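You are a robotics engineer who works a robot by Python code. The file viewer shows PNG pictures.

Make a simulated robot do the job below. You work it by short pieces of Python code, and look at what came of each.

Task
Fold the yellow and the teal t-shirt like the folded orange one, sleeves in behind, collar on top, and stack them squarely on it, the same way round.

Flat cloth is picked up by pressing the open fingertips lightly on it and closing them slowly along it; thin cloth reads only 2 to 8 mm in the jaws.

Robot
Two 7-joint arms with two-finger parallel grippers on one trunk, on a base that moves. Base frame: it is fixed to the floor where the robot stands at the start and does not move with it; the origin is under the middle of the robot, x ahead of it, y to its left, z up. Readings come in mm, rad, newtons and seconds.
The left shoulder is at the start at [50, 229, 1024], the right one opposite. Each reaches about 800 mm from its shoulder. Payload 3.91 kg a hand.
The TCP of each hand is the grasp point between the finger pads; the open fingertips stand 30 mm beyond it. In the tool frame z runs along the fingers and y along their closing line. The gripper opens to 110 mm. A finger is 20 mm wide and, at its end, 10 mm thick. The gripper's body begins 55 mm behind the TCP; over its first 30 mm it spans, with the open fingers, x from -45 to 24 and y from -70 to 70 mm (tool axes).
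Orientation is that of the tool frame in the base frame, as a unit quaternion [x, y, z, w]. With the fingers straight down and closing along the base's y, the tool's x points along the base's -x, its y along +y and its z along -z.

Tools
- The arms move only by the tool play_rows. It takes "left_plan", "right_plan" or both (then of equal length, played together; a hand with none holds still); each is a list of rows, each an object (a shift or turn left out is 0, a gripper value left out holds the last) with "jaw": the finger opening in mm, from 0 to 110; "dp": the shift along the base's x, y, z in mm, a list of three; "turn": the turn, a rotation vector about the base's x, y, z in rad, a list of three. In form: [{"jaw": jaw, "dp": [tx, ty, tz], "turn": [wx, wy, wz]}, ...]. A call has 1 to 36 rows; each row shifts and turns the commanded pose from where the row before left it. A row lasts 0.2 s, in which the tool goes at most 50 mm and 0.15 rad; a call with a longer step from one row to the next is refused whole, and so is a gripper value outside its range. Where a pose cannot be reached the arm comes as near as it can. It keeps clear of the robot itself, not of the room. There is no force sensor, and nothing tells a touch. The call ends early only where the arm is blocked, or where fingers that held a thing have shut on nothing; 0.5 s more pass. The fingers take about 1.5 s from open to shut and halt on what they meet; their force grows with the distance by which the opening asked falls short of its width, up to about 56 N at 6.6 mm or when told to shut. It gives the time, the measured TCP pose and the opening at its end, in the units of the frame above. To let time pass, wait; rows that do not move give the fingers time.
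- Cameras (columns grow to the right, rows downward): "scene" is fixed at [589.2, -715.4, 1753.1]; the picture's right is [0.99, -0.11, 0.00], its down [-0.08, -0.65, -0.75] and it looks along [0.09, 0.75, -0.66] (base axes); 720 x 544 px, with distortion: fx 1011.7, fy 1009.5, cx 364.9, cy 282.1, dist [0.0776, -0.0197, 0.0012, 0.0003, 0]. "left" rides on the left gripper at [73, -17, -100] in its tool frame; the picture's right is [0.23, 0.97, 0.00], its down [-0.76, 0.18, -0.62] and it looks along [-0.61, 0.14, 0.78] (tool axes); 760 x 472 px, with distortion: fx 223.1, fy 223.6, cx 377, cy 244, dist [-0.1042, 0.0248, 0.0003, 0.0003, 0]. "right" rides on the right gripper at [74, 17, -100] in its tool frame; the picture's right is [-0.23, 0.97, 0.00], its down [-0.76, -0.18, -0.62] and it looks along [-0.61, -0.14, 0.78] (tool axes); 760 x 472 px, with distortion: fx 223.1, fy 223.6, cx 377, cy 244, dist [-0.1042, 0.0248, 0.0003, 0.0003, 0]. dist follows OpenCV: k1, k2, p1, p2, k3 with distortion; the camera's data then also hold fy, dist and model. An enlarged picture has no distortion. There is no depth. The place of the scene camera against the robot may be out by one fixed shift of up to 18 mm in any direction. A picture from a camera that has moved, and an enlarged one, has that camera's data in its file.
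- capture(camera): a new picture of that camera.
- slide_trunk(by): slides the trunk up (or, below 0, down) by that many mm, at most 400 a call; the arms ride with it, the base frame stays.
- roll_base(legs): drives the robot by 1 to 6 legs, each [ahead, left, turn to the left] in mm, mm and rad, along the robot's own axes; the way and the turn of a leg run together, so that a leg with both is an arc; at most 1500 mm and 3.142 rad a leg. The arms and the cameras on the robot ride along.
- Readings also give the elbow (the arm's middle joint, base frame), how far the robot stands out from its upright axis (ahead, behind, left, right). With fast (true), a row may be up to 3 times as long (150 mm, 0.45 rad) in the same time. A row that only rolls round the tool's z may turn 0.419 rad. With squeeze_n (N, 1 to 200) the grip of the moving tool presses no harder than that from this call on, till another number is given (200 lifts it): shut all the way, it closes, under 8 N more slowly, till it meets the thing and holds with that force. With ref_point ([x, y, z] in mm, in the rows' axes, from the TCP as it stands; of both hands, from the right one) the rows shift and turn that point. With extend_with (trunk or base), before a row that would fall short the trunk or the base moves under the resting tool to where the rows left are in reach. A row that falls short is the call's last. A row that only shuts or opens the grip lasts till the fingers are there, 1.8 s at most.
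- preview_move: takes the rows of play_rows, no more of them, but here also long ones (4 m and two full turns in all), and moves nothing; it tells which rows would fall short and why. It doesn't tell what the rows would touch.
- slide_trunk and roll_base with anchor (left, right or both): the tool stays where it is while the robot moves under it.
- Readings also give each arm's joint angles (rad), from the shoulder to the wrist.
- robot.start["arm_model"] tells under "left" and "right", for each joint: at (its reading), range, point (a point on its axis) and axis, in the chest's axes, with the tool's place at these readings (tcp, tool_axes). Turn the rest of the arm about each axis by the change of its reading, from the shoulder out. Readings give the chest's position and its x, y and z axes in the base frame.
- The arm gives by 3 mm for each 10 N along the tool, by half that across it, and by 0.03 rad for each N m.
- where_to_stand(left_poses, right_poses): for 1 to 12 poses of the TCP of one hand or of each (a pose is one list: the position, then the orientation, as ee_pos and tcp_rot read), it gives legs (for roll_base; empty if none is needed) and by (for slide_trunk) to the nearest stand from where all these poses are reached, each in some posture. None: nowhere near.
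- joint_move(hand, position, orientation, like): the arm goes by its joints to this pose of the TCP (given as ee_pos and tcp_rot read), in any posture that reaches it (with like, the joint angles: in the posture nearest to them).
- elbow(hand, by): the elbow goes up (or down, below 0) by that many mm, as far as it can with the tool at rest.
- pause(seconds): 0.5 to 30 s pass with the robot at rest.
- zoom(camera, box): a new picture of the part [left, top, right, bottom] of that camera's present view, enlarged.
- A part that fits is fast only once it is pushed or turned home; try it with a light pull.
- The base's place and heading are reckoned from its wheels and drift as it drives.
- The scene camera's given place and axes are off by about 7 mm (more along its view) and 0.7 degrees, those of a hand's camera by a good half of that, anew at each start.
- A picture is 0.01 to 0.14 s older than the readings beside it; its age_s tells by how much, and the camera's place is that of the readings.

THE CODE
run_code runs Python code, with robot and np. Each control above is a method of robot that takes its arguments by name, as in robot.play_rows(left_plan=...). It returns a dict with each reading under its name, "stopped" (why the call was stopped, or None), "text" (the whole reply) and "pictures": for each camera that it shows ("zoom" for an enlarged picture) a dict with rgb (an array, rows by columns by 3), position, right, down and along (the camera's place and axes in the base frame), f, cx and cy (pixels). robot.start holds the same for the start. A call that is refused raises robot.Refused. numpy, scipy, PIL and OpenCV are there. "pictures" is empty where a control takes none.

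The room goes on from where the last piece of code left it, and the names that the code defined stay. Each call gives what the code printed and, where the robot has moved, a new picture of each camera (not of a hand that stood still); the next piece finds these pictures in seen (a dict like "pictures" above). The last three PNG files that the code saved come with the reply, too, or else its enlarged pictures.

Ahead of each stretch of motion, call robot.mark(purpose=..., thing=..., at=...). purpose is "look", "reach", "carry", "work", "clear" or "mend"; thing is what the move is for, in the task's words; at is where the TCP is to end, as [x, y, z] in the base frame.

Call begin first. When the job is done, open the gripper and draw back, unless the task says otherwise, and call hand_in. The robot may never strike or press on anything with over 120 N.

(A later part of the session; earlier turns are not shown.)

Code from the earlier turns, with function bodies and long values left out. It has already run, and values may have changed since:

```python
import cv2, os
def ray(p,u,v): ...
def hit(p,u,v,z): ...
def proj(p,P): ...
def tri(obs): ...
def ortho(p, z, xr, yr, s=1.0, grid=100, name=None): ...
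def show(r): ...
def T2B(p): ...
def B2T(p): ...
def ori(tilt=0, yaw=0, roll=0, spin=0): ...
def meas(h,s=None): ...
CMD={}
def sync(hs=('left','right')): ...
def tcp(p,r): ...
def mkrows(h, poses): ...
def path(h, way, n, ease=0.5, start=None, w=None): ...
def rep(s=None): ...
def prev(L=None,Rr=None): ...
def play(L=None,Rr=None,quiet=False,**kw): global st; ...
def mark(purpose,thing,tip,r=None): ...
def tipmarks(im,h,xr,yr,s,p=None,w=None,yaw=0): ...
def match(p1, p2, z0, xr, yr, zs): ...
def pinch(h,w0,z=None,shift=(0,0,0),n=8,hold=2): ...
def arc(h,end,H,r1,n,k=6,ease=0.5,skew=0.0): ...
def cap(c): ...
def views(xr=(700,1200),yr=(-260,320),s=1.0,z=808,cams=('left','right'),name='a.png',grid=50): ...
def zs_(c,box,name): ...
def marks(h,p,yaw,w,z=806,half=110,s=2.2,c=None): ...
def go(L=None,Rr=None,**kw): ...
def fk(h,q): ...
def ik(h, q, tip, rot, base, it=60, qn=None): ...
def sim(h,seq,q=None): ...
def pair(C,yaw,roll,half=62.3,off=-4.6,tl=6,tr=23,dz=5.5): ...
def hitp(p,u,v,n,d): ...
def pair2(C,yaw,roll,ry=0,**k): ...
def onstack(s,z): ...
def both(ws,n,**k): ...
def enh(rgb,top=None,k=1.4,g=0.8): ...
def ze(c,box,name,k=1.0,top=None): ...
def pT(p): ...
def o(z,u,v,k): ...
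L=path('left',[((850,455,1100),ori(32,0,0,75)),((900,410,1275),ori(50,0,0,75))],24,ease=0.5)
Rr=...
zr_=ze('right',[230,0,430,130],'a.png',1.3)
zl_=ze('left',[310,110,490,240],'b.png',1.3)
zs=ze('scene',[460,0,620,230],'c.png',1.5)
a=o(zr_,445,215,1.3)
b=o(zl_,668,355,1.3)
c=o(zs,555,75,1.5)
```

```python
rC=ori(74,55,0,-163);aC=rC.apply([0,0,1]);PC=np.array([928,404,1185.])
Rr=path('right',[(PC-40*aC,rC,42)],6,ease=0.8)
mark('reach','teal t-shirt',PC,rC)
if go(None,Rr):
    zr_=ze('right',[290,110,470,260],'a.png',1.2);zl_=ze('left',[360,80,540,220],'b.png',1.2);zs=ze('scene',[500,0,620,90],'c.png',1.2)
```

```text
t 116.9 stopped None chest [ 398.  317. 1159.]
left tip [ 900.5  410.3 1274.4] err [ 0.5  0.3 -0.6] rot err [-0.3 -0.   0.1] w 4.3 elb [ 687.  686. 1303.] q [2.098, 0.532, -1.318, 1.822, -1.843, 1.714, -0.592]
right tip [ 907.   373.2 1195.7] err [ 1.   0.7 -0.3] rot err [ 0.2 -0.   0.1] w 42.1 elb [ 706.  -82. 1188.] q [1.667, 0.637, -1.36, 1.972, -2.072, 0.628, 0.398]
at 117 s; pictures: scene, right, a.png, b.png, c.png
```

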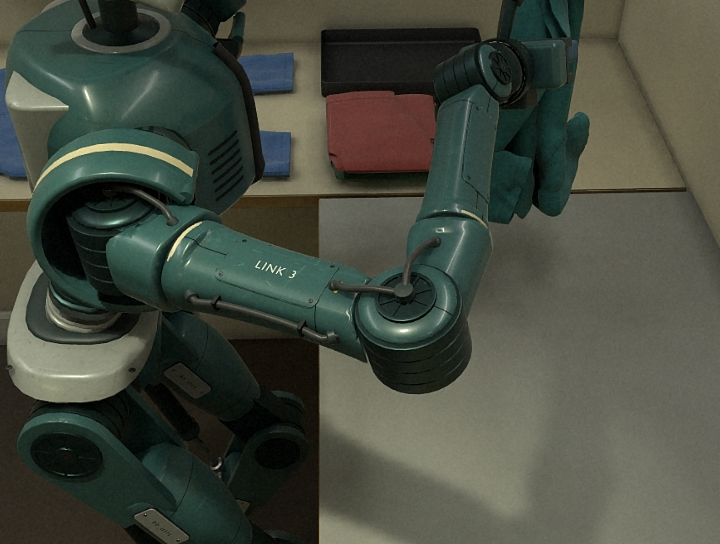

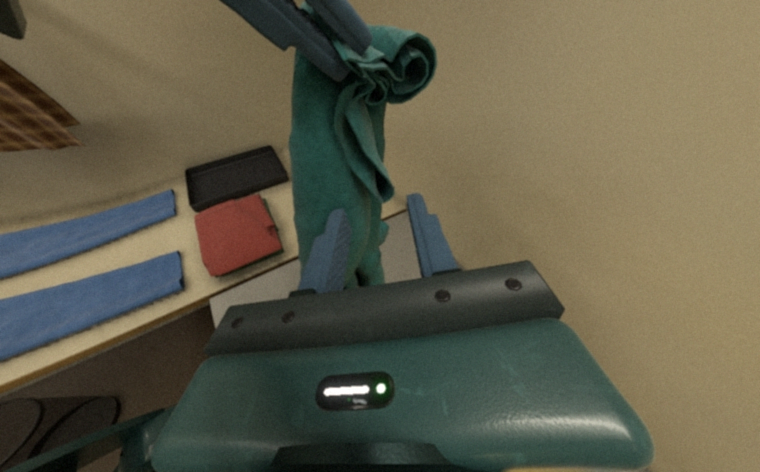

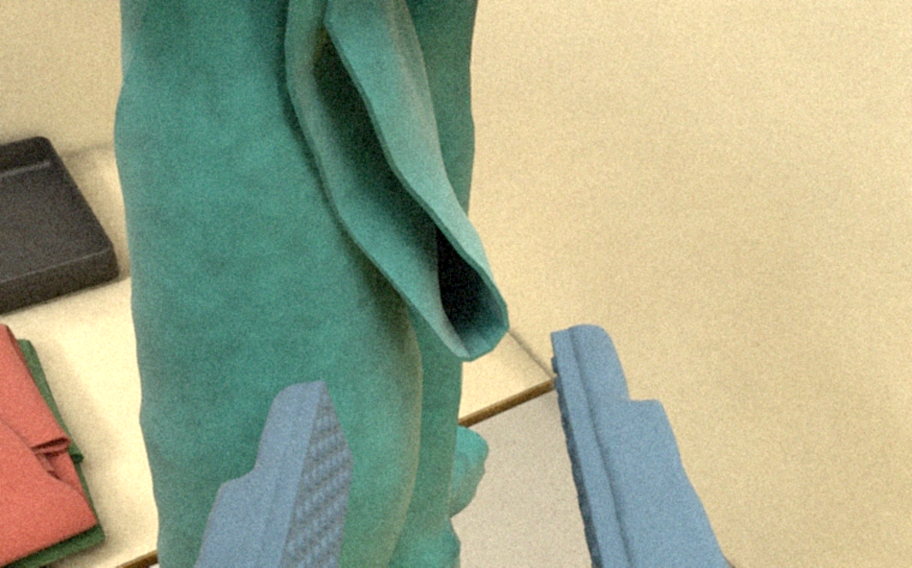

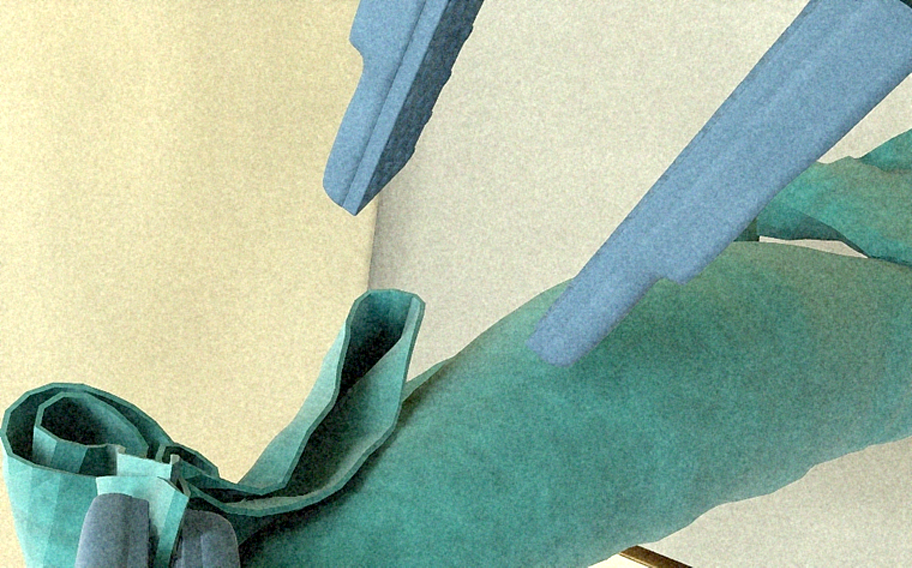

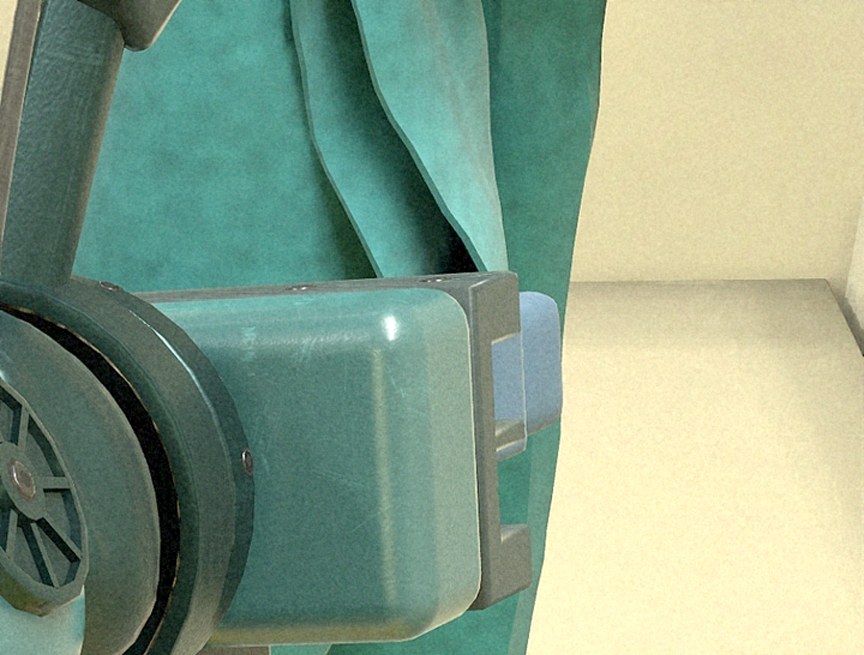

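```python
X,e=tri([o(zr_,487,350,1.2),o(zl_,393,290,1.2)]);p,r=meas('right');print(X,e,r.inv().apply(X-p))
X2,e=tri([o(zr_,345,235,1.2),o(zl_,393,430,1.2)]);print(X2,e,r.inv().apply(X2-p))
X2,e=tri([o(zr_,400,182,1.2),o(zl_,295,465,1.2)]);print(X2,e,r.inv().apply(X2-p))
ft=[p+r.apply([10,s*21,0]) for s in(1,-1)];print(proj(zl_,ft)*1.2,proj(zr_,ft)*1.2)
```

```text
[ 929.87720222  391.64870151 1177.99598747] [2.641051680253543, 2.6410516802534936] [-11.34364306   5.20419472  31.97212031]
[ 907.67918695  414.61204655 1201.34133234] [2.520259534403817, 2.5202595344038046] [ 20.87940788 -17.74239491  31.52352536]
[ 937.12079933  435.78574981 1195.63443827] [1.1552335415139208, 1.1552335415138713] [21.04764731 -5.08173203 65.98193797]
[[323.51499669 199.6785373 ]
 [484.09069703 324.47946182]] [[548.28350549 320.0030617 ]
 [319.5450726  368.72988726]]
at 117 s; pictures: none, as the robot has not moved
```

```python
p,r=CMD['right'];P=p+r.apply([-2,7,50])
Rr=path('right',[(p+r.apply([-2,7,22]),r),(P,r,36)],4,ease=0.8)
Rr+=[(P,r,j) for j in(22,10,0,None)]
if go(None,Rr):
    zr_=ze('right',[290,110,470,260],'a.png',1.2);zl_=ze('left',[340,90,520,230],'b.png',1.2)
```

```text
t 124.1 stopped None chest [ 398.  317. 1159.]
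left tip [ 900.6  410.5 1274.3] err [ 0.6  0.5 -0.7] rot err [-0.3 -0.   0.1] w 4.3 elb [ 687.  686. 1303.] q [2.098, 0.532, -1.318, 1.822, -1.843, 1.714, -0.592]
right tip [ 940.4  408.8 1182.4] err [0.9 1.1 0. ] rot err [ 0.2 -0.   0.1] w 2.7 elb [ 726.  -45. 1185.] q [1.653, 0.501, -1.403, 1.806, -2.105, 0.578, 0.377]
at 124 s; pictures: scene, right, a.png, b.png
```

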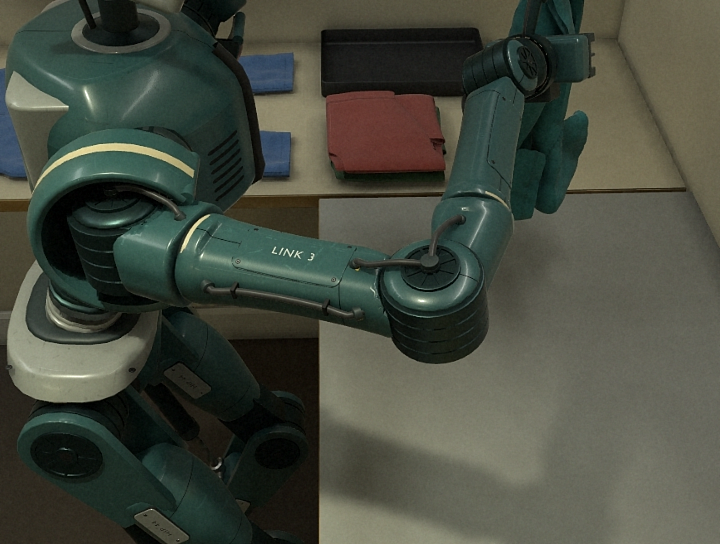

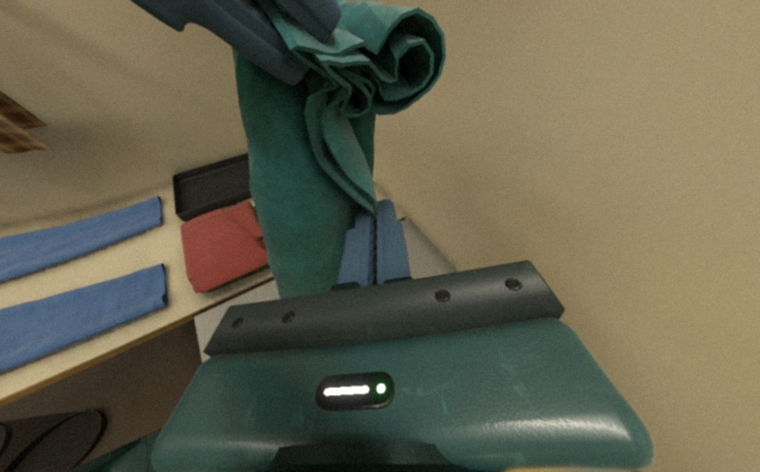

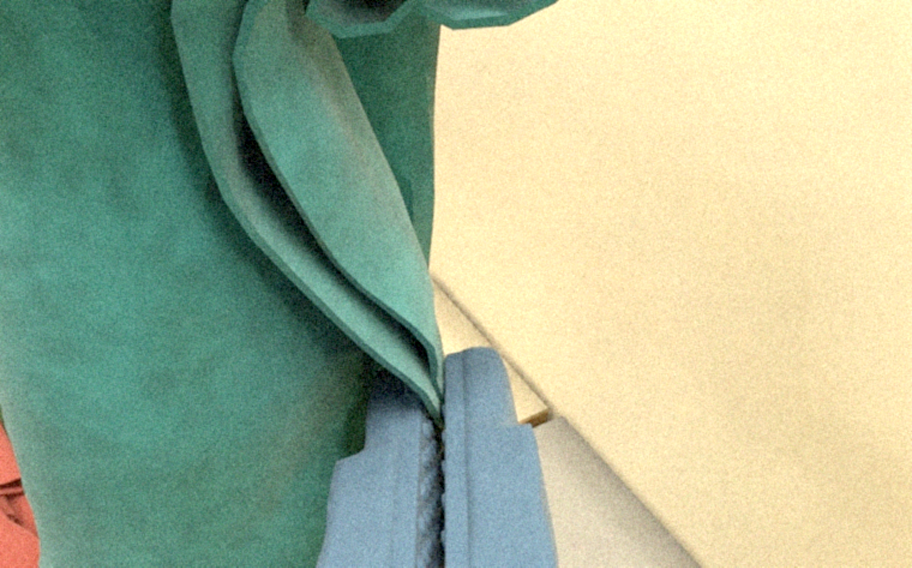

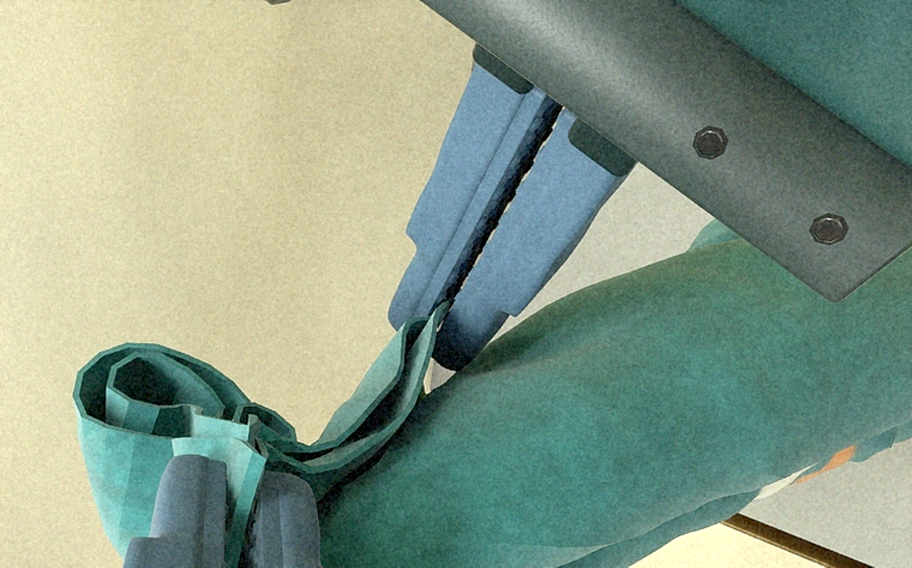

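```python
ze('right',[260,0,460,130],'a.png',1.5);ze('left',[325,150,425,220],'b.png',1.5);
```

```text
at 124 s; pictures: a.png, b.png
```

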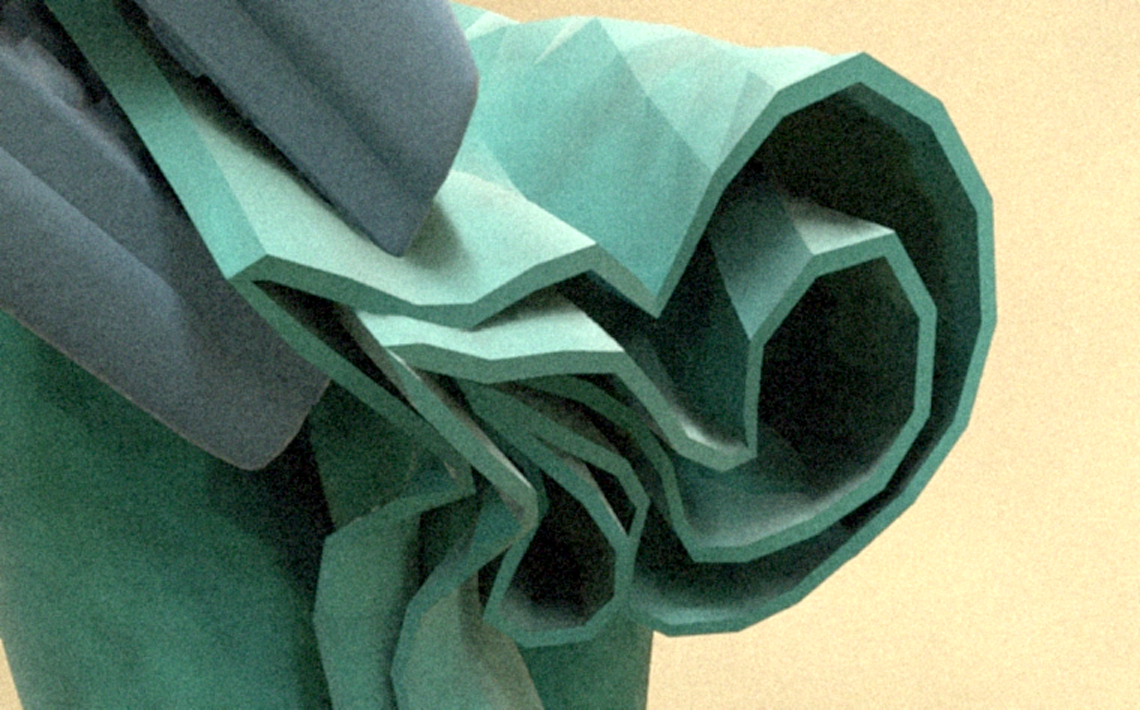

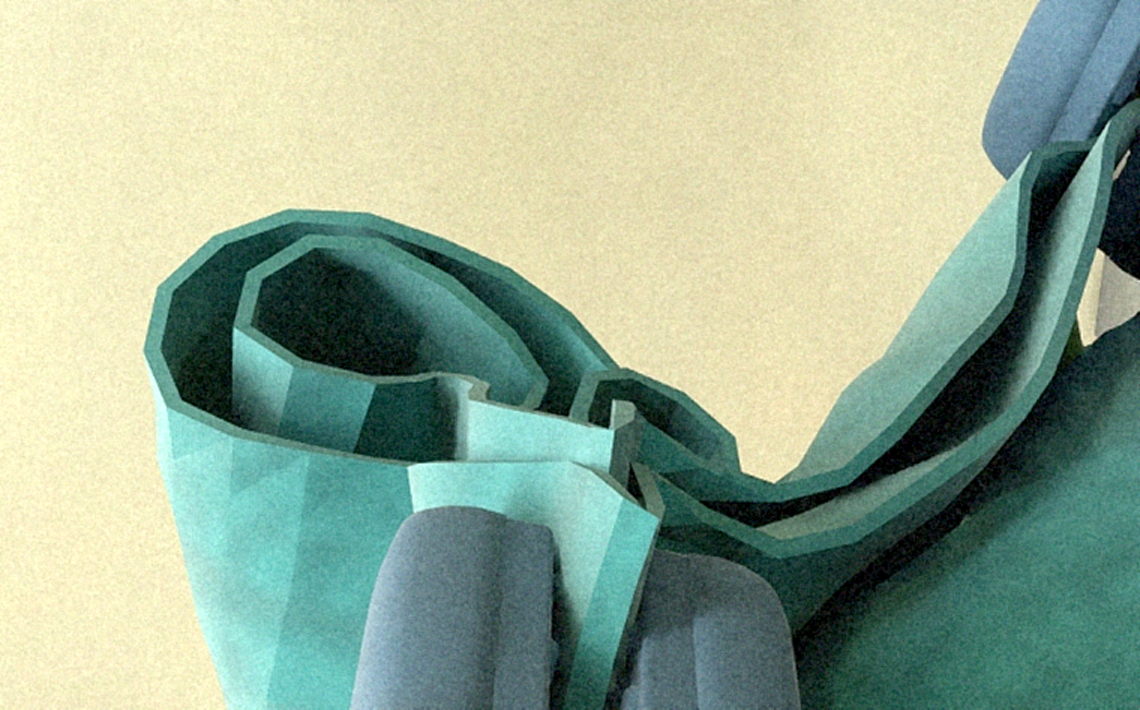

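```python
pl0,rl0=CMD['left']
Rr=path('right',[((935,350,1225),ori(74,50,0,-168))],4,ease=0.5)
L=[(pl0,rl0,None)]*2+[(pl0,rl0,40),(pl0,rl0,None)]
Rr+=path('right',[((930,315,1270),ori(74,45,0,-172)),((900,270,1400),ori(74,32,0,-180))],22,ease=0.6,start=Rr[-1][:2])
L+=path('left',[((865,455,1300),ori(52,-5,0,85),50),((820,500,1230),ori(62,-25,0,125)),((810,470,1130),ori(72,-45,0,178))],22,ease=0.15,start=L[-1][:2],w=[0.2,0.55,1])
mark('mend','teal t-shirt',(810,470,1130),ori(72,-45,0,178))
go(L,Rr)
```

```text
t 129.7 stopped None chest [ 398.  317. 1159.]
left tip [ 810.4  470.7 1130.2] err [0.4 0.7 0.2] rot err [-0.  -0.1 -0.1] w 49.7 elb [ 480.  855. 1161.] q [1.381, 1.538, -1.196, 2.505, -1.841, 0.468, 0.398]
right tip [ 900.2  271.5 1400.1] err [0.2 1.5 0.1] rot err [-0.3  0.1  0.4] w 2.7 elb [ 666.  -86. 1295.] q [2.096, 0.648, -1.171, 1.782, -1.819, 1.159, 0.768]
at 130 s; pictures: scene, right, left
```

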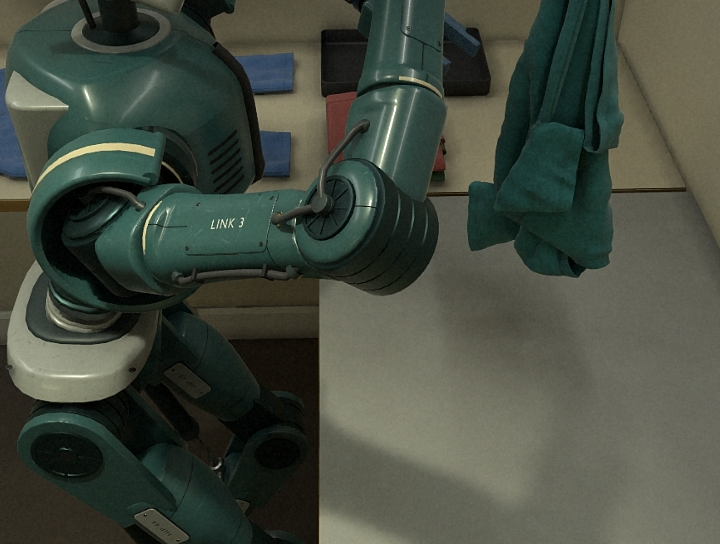

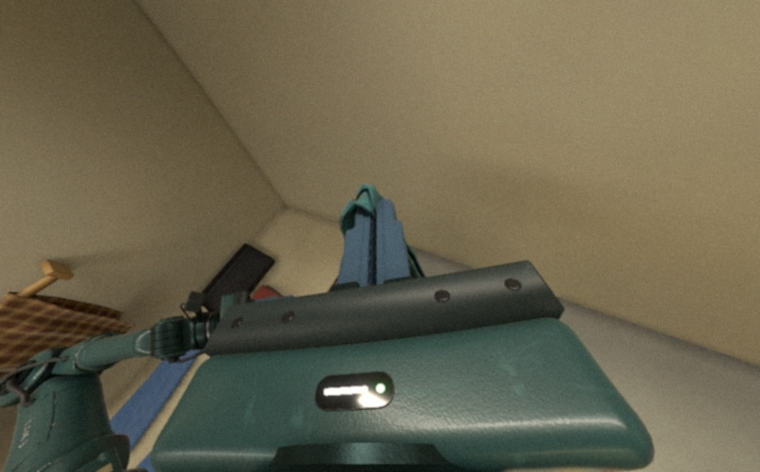

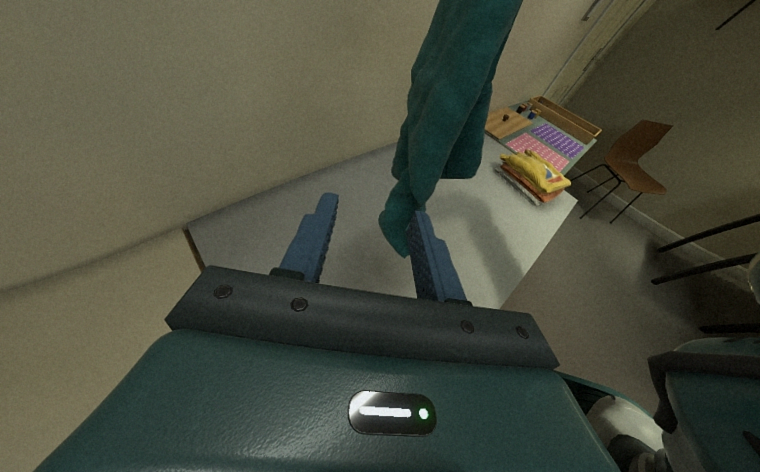

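```python
zs=ze('scene',[440,0,680,290],'a.png',1.6);zl_=ze('left',[330,0,570,270],'b.png',1.6);ze('left',[480,135,590,215],'c.png',1.2);
```

```text
at 130 s; pictures: a.png, b.png, c.png
```

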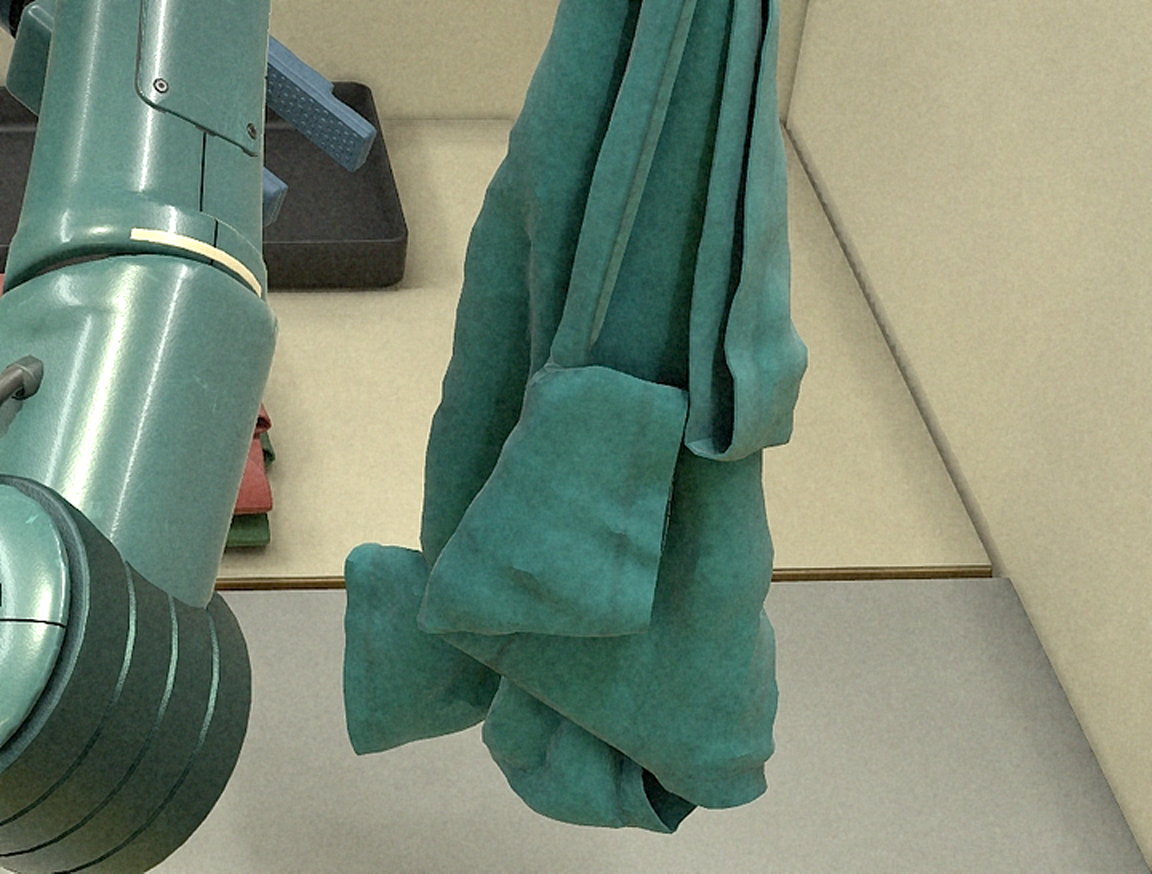

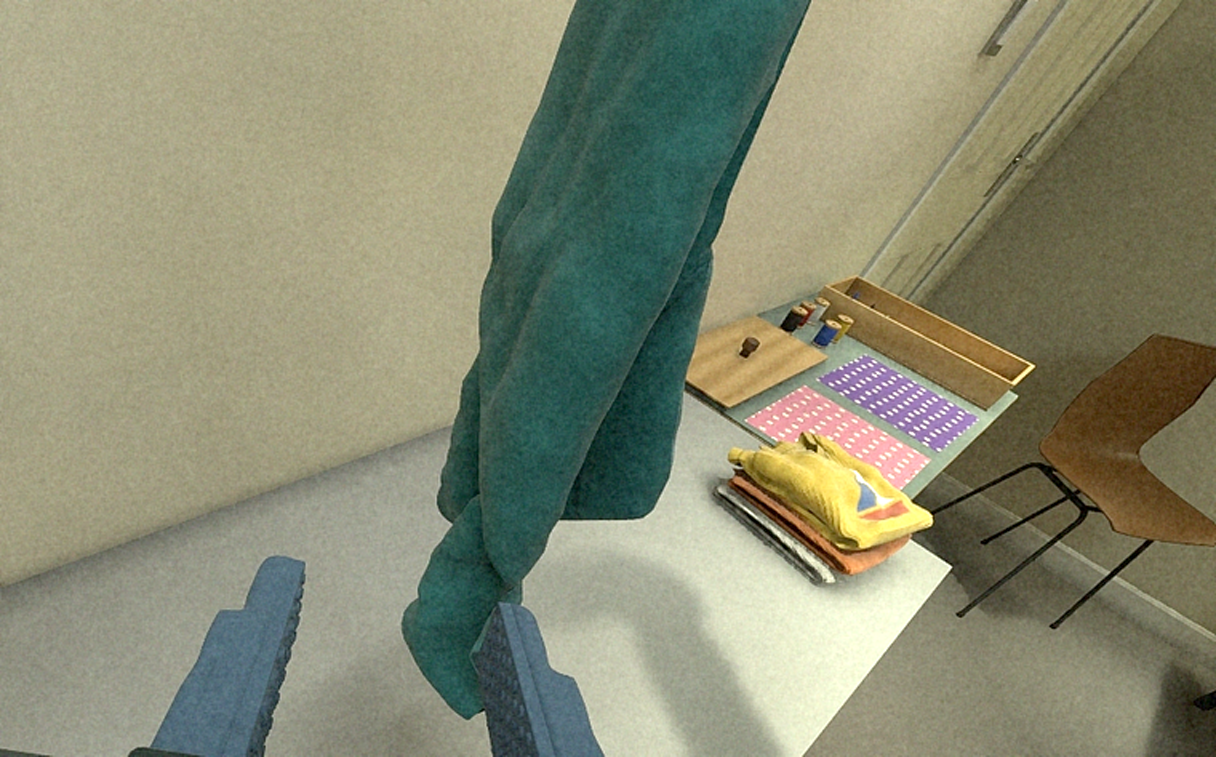

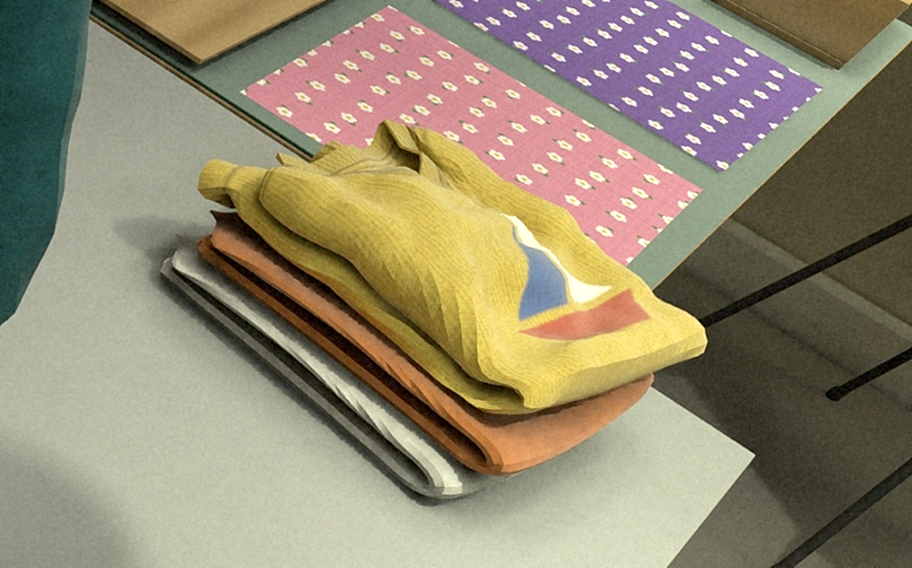

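```python
mark('work','teal t-shirt',(870,230,1350),ori(22,-75,0,-180))
st=robot.slide_trunk(by=115,anchor='both');rep();sync()
Rr=path('right',[((890,255,1378),ori(40,15,0,-180)),((880,240,1360),ori(25,-30,0,-180)),((870,230,1350),ori(20,-80,0,-180))],22,ease=0.5,w=[.3,.65,1])
L=path('left',[((780,380,1085),ori(62,-45,0,178))],22,ease=0.5)
prev(L,Rr)
```

```text
t 131.3 stopped None chest [ 398.  317. 1189.]
left tip [ 811.7  471.2 1129.5] err [ 1.7  1.2 -0.5] rot err [-0.  -0.  -0.1] w 49.7 elb [ 478.  855. 1189.] q [1.422, 1.546, -1.381, 2.512, -2.014, 0.386, 0.466]
right tip [ 900.5  270.8 1399.2] err [ 0.5  0.8 -0.8] rot err [-0.3  0.1  0.2] w 2.7 elb [ 664.  -97. 1313.] q [2.059, 0.695, -1.206, 1.878, -1.871, 1.119, 0.831]
left_plan 22 max step 6.1 0.01
right_plan 22 max step 2.8 0.138
left hand would fall short: row 3, 5, 7, 9, 11, 13, 15, 17, 20 (row 3: joint 4 at its end (1 is at the shoulder); short by 5.0 mm and 0.0 rad; the last pose is in reach with the trunk moved by -150.0 mm; with extend_with the robot looks for a place from which the rows are in reach)
at 131 s; pictures: scene
```

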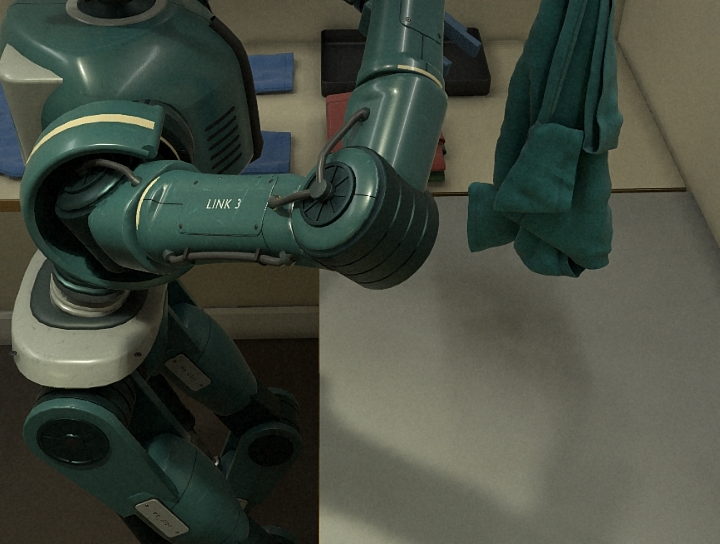

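```python
L=path('left',[((825,400,1100),ori(56,-45,0,178))],22,ease=0.5)
if go(L,Rr):
    zs=ze('scene',[400,0,680,340],'a.png',1.6)
```

```text
t 136.4 stopped None chest [ 398.  317. 1190.]
left tip [ 824.9  399.5 1100.3] err [-0.1 -0.5  0.3] rot err [-0.3 -0.   0. ] w 49.7 elb [ 607.  813. 1178.] q [1.464, 1.101, -1.316, 2.431, -2.068, 0.895, 0.691]
right tip [ 869.4  229.8 1349.5] err [-0.6 -0.2 -0.5] rot err [-0.3 -0.2 -0.3] w 2.7 elb [ 618.  163. 1438.] q [2.592, -0.211, -2.557, 0.661, -0.515, 2.014, 1.81]
at 136 s; pictures: scene, right, left, a.png
```

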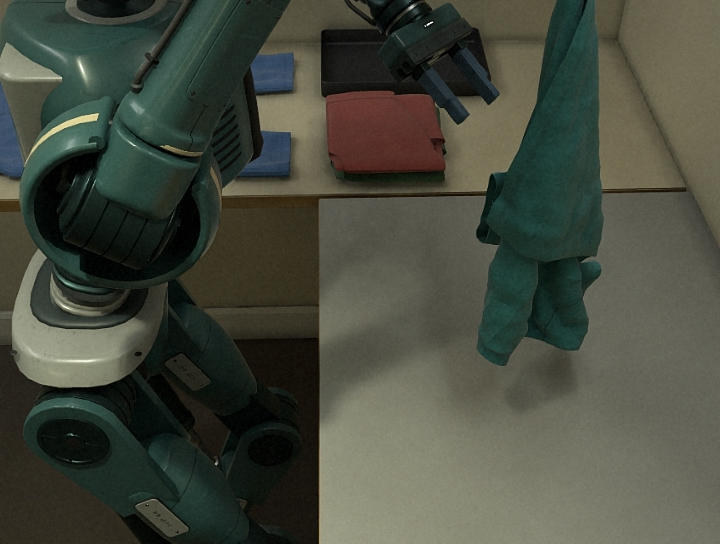

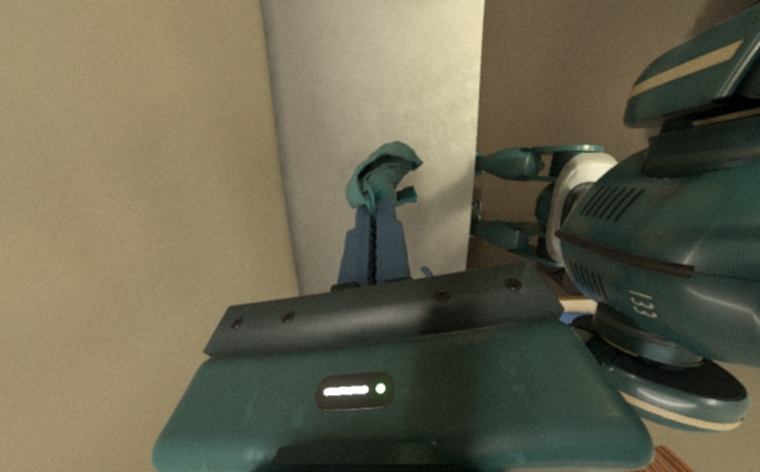

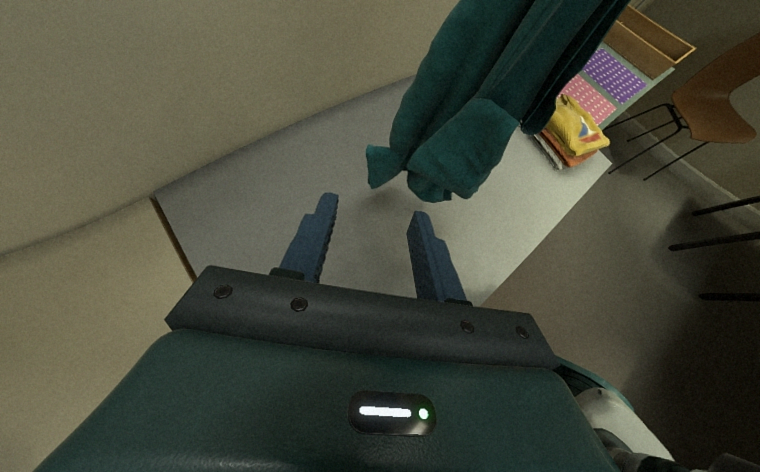

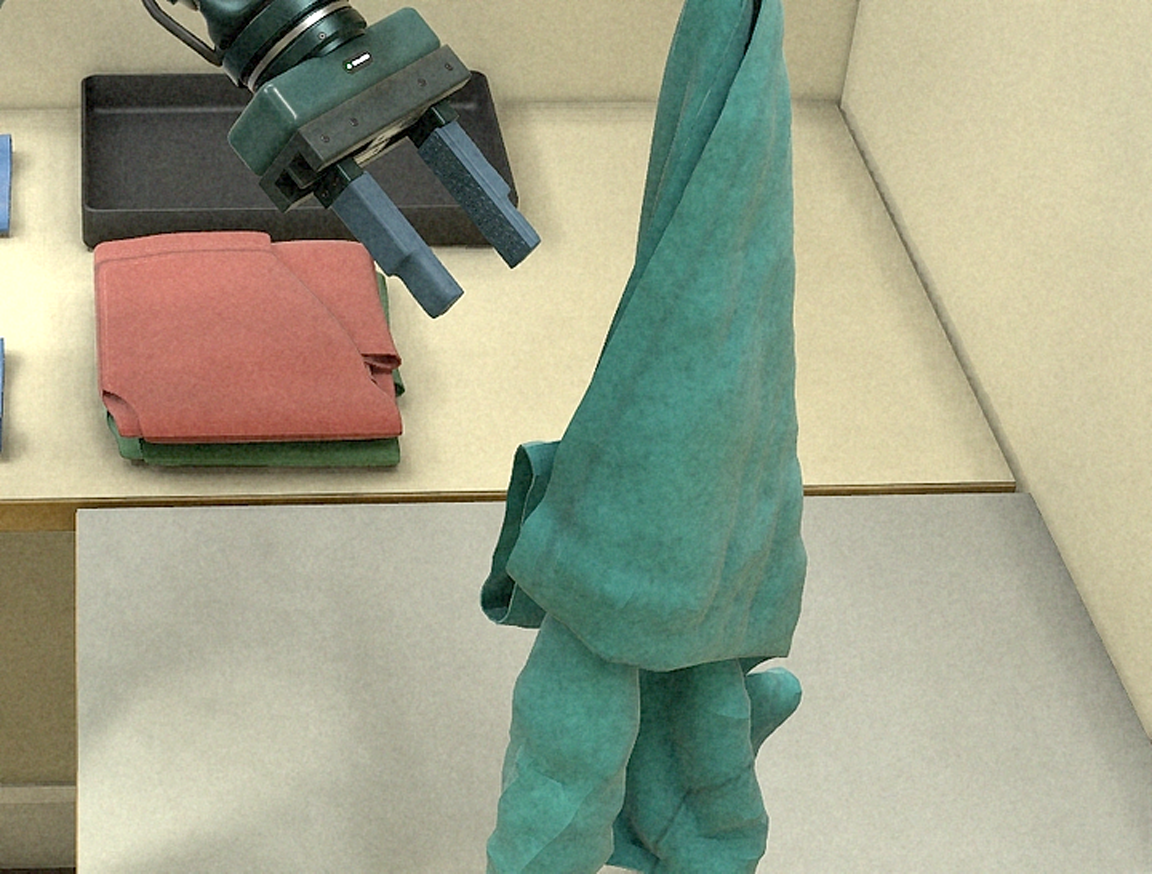

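```python
import time
a0=cap('scene')['rgb'].astype(int);time.sleep(1.0);a1=cap('scene')['rgb'].astype(int)
print((np.abs(cv2.GaussianBlur((a0-a1).astype(np.float32),(5,5),0)).max(2)>15).sum())
zs=ze('scene',[450,130,630,290],'a.png',1.3);zl_=ze('left',[450,20,650,180],'b.png',1.3);zr_=ze('right',[330,125,450,225],'c.png',1.2)
```

```text
0
at 139 s; pictures: a.png, b.png, c.png
```

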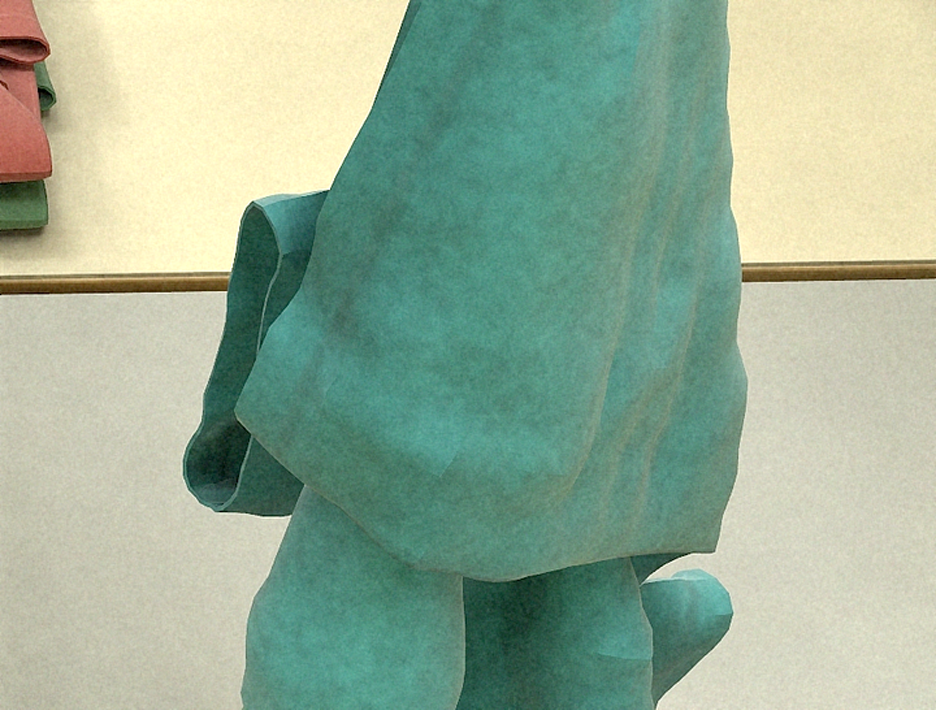

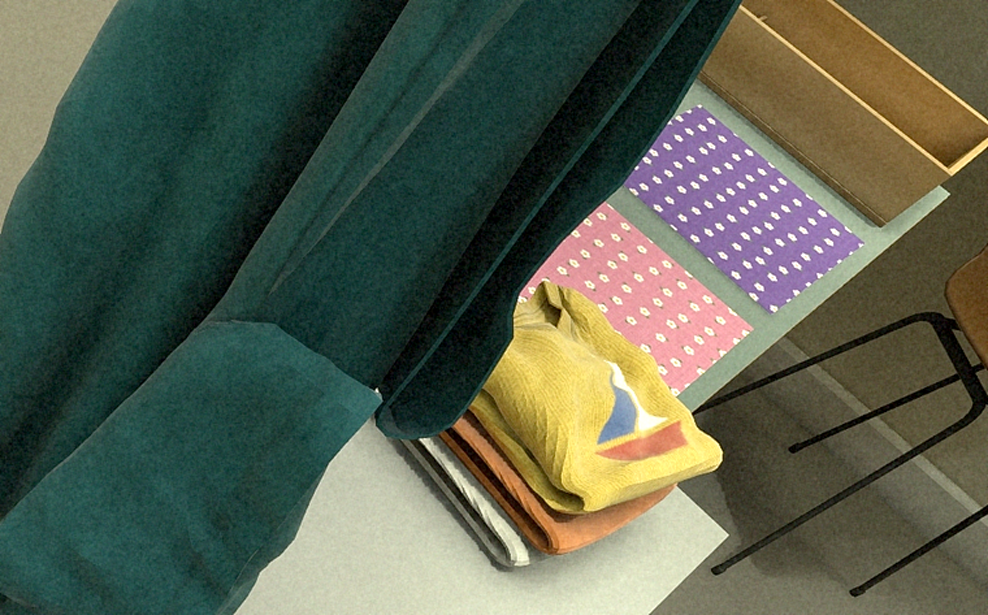

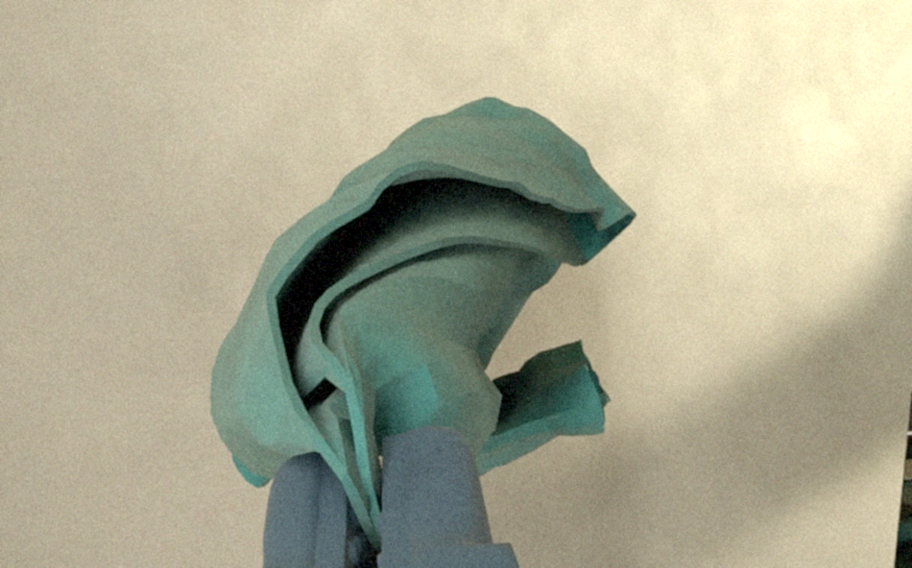

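```python
print('C2 outer',tri([o(zs,236,413,1.3),o(zl_,440,432,1.3),o(zr_,634,215,1.2)]),tri([o(zs,236,413,1.3),o(zr_,634,215,1.2)]))
print('C2 inner',tri([o(zl_,382,420,1.3),o(zr_,587,263,1.2)]))
print('cuff top',tri([o(zs,255,203,1.3),o(zl_,380,398,1.3)]),tri([o(zs,255,203,1.3),o(zr_,603,420,1.2)]))
print('seam low',tri([o(zs,495,580,1.3),o(zr_,490,98,1.2)]))
for z in (1040,1060): print(hit(zr_,634/1.2,215/1.2,z),hit(zr_,587/1.2,263/1.2,z),hit(zr_,490/1.2,98/1.2,z),hit(zr_,582/1.2,343/1.2,z-80),hit(zr_,603/1.2,430/1.2,z-30))
```

```text
C2 outer (array([ 809.97146971,  191.00963458, 1089.17322298]), [6.188527175365228, 6.286687464076374, 1.3012059484825615]) (array([ 813.19538481,  191.4848355 , 1089.17539823]), [3.1317070717318596, 3.131707071731885])
C2 inner (array([ 820.70529104,  205.29906856, 1088.4303756 ]), [3.8180570736629478, 3.818057073663207])
cuff top (array([ 821.20993134,  241.01752323, 1113.79742262]), [4.178152345684829, 4.178152345684793]) (array([ 823.91280467,  251.83087362, 1108.20405567]), [3.383498776671505, 3.3834987766713946])
seam low (array([ 864.23301566,  151.7829099 , 1068.96603958]), [10.279524452731998, 10.279524452732016])
[ 804.52197962  191.0234562  1040.        ] [ 820.6504703   206.24393844 1040.        ] [ 854.09213449  151.03901281 1040.        ] [816.11391606 239.0841753  960.        ] [ 811.4382334   269.28686584 1010.        ]
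[ 806.81256487  191.5423088  1060.        ] [ 822.23567655  206.09712376 1060.        ] [ 854.21477068  153.30658369 1060.        ] [817.63196166 237.73680309 980.        ] [ 813.3039415   266.56165161 1030.        ]
at 139 s; pictures: none, as the robot has not moved
```

```python
rC=ori(64,-36,0,178);aC=rC.apply([0,0,1]);PC=np.array([830,187,1098.])
L=path('left',[((778,305,1120),ori(60,-40,0,178)),(PC-48*aC,rC,44)],8,ease=0.7)
mark('reach','teal t-shirt',PC,rC)
if go(L,None):
    zl_=ze('left',[290,110,470,260],'a.png',1.2);zr_=ze('right',[350,120,490,230],'b.png',1.2);zs=ze('scene',[430,140,590,260],'c.png',1.2)
```

```text
NOT PLAYED: left hand would fall short: row 3 (row 3: joint 4 at its end (1 is at the shoulder); short by 31.0 mm and 0.035 rad; another posture of the arm reaches the last pose; with extend_with the robot looks for a place from which the rows are in reach)
at 139 s; pictures: scene
```

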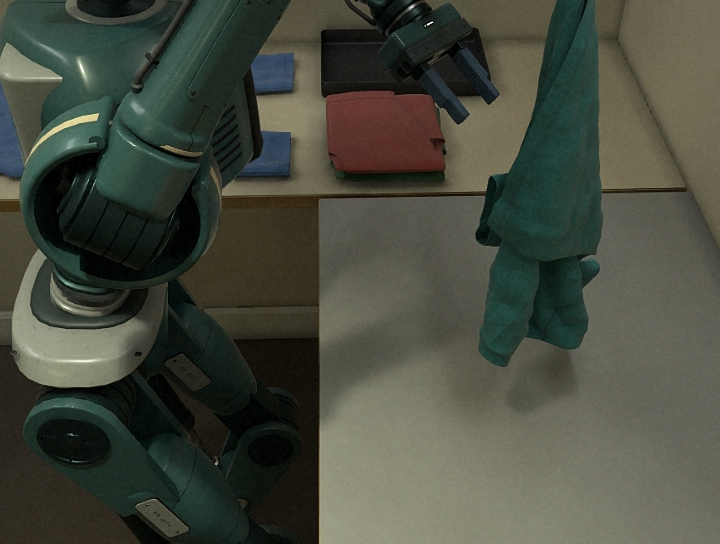

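```python
L=path('left',[((792,325,1115),ori(56,-54,0,178)),((772,262,1120),ori(60,-48,0,178)),(PC-48*aC,rC,44)],10,ease=0.6)
if go(L,None):
    zl_=ze('left',[290,110,470,260],'a.png',1.2);zr_=ze('right',[350,120,490,230],'b.png',1.2);zs=ze('scene',[430,140,590,260],'c.png',1.2)
```

```text
t 141.0 stopped None chest [ 398.  317. 1190.]
left tip [ 794.8  211.  1119.5] err [-0.3 -1.4  0.4] rot err [ 0.  -0.1  0. ] w 43.7 elb [ 755.  601. 1176.] q [1.515, 0.244, -1.431, 2.292, -2.632, 1.497, 1.353]
right tip [ 869.5  229.7 1349.5] err [-0.5 -0.3 -0.5] rot err [-0.3 -0.2 -0.2] w 2.7 elb [ 619.  163. 1438.] q [2.59, -0.211, -2.553, 0.66, -0.518, 2.016, 1.81]
at 141 s; pictures: scene, left, a.png, b.png, c.png
```

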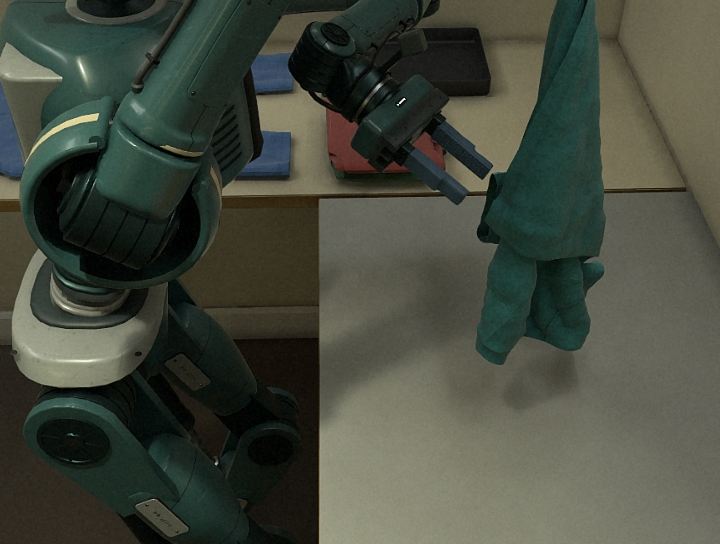

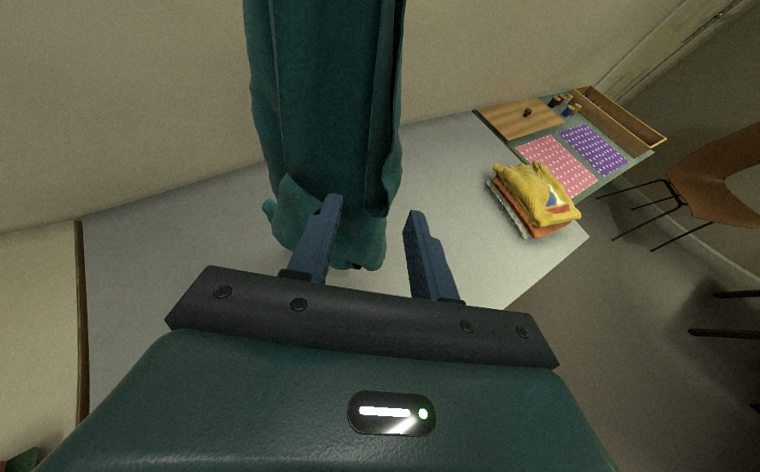

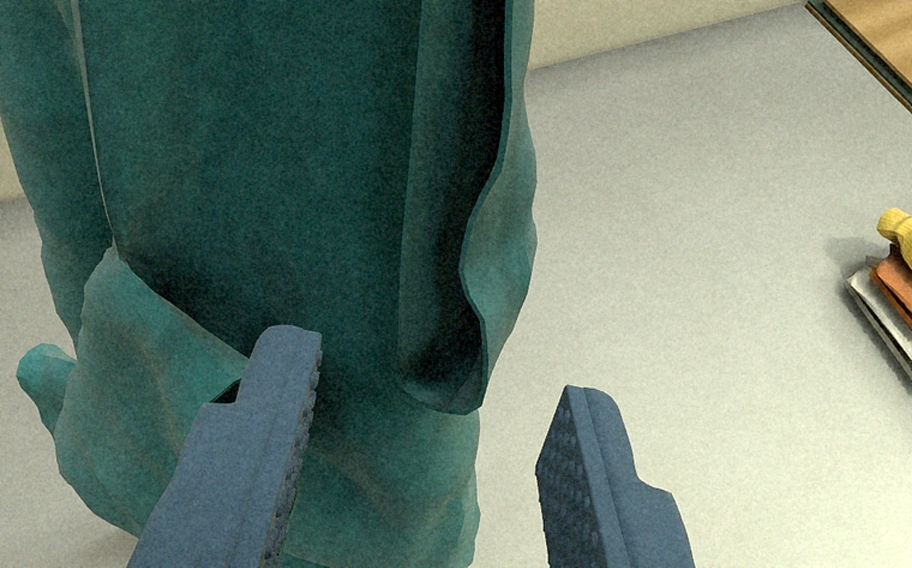

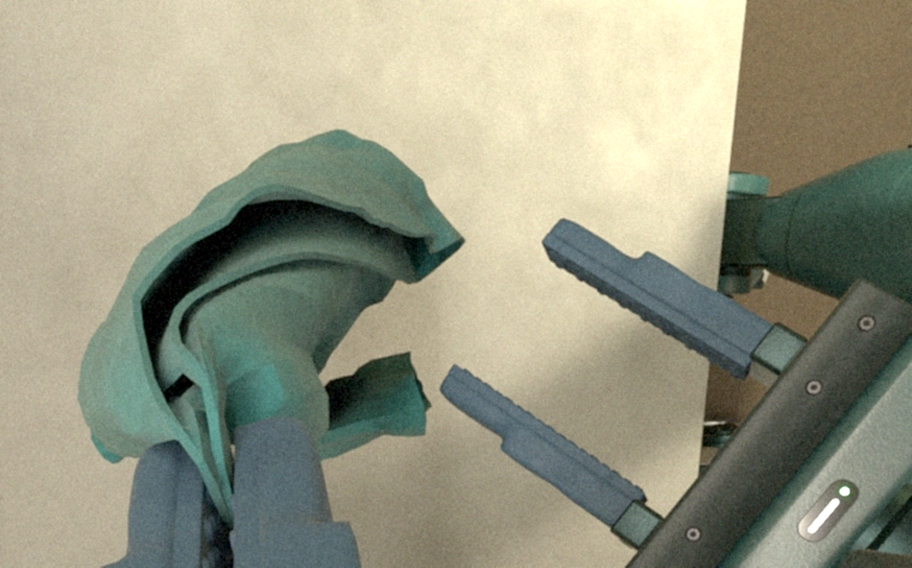

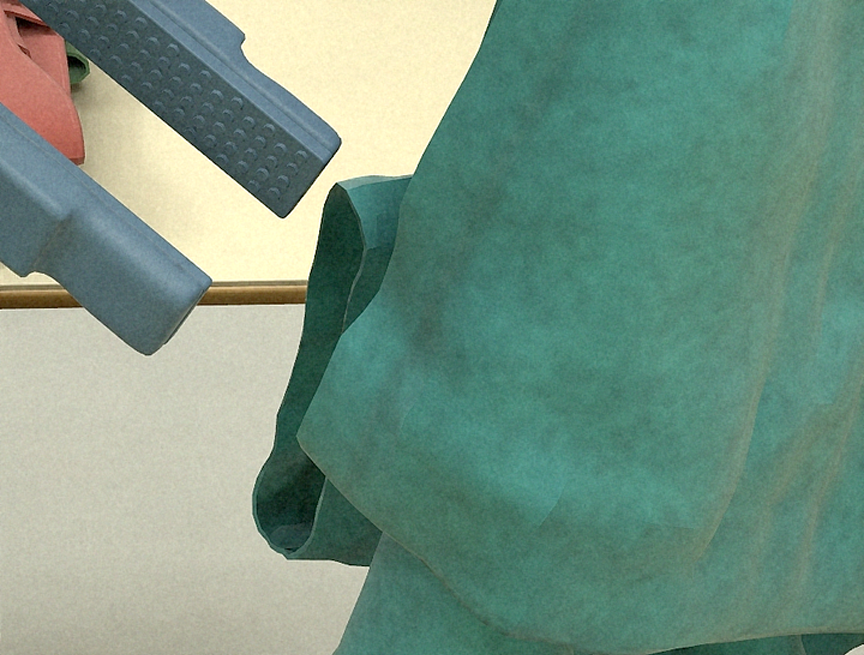

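```python
X,e=tri([o(zl_,468,413,1.2),o(zs,298,437,1.2)]);p,r=meas('left');print(X,e,r.inv().apply(X-p))
p,r=CMD['left'];P=p+r.apply([-8,0,52])
L=path('left',[(p+r.apply([-7,0,24]),r),(P,r)],4,ease=0.8)
L+=[(P,r,j) for j in(30,18,6,0,None)]
if go(L,None):
    zl_=ze('left',[290,110,470,260],'a.png',1.2);zs=ze('scene',[430,140,590,260],'c.png',1.2)
```

```text
[ 808.74611324  193.46796486 1088.22093135] [5.914559217866674, 5.914559217866642] [-18.45973477   6.70149792  33.05334369]
t 149.3 stopped None chest [ 398.  317. 1190.]
left tip [ 830.6  186.1 1089. ] err [ 0.4 -1.  -0.1] rot err [-0.  -0.1 -0.1] w 2.8 elb [ 754.  590. 1156.] q [1.454, 0.211, -1.497, 2.136, -2.723, 1.368, 1.318]
right tip [ 869.6  229.6 1349.5] err [-0.4 -0.4 -0.5] rot err [-0.3 -0.2 -0.2] w 2.7 elb [ 619.  163. 1438.] q [2.59, -0.209, -2.553, 0.66, -0.518, 2.016, 1.81]
at 149 s; pictures: scene, left, a.png, c.png
```

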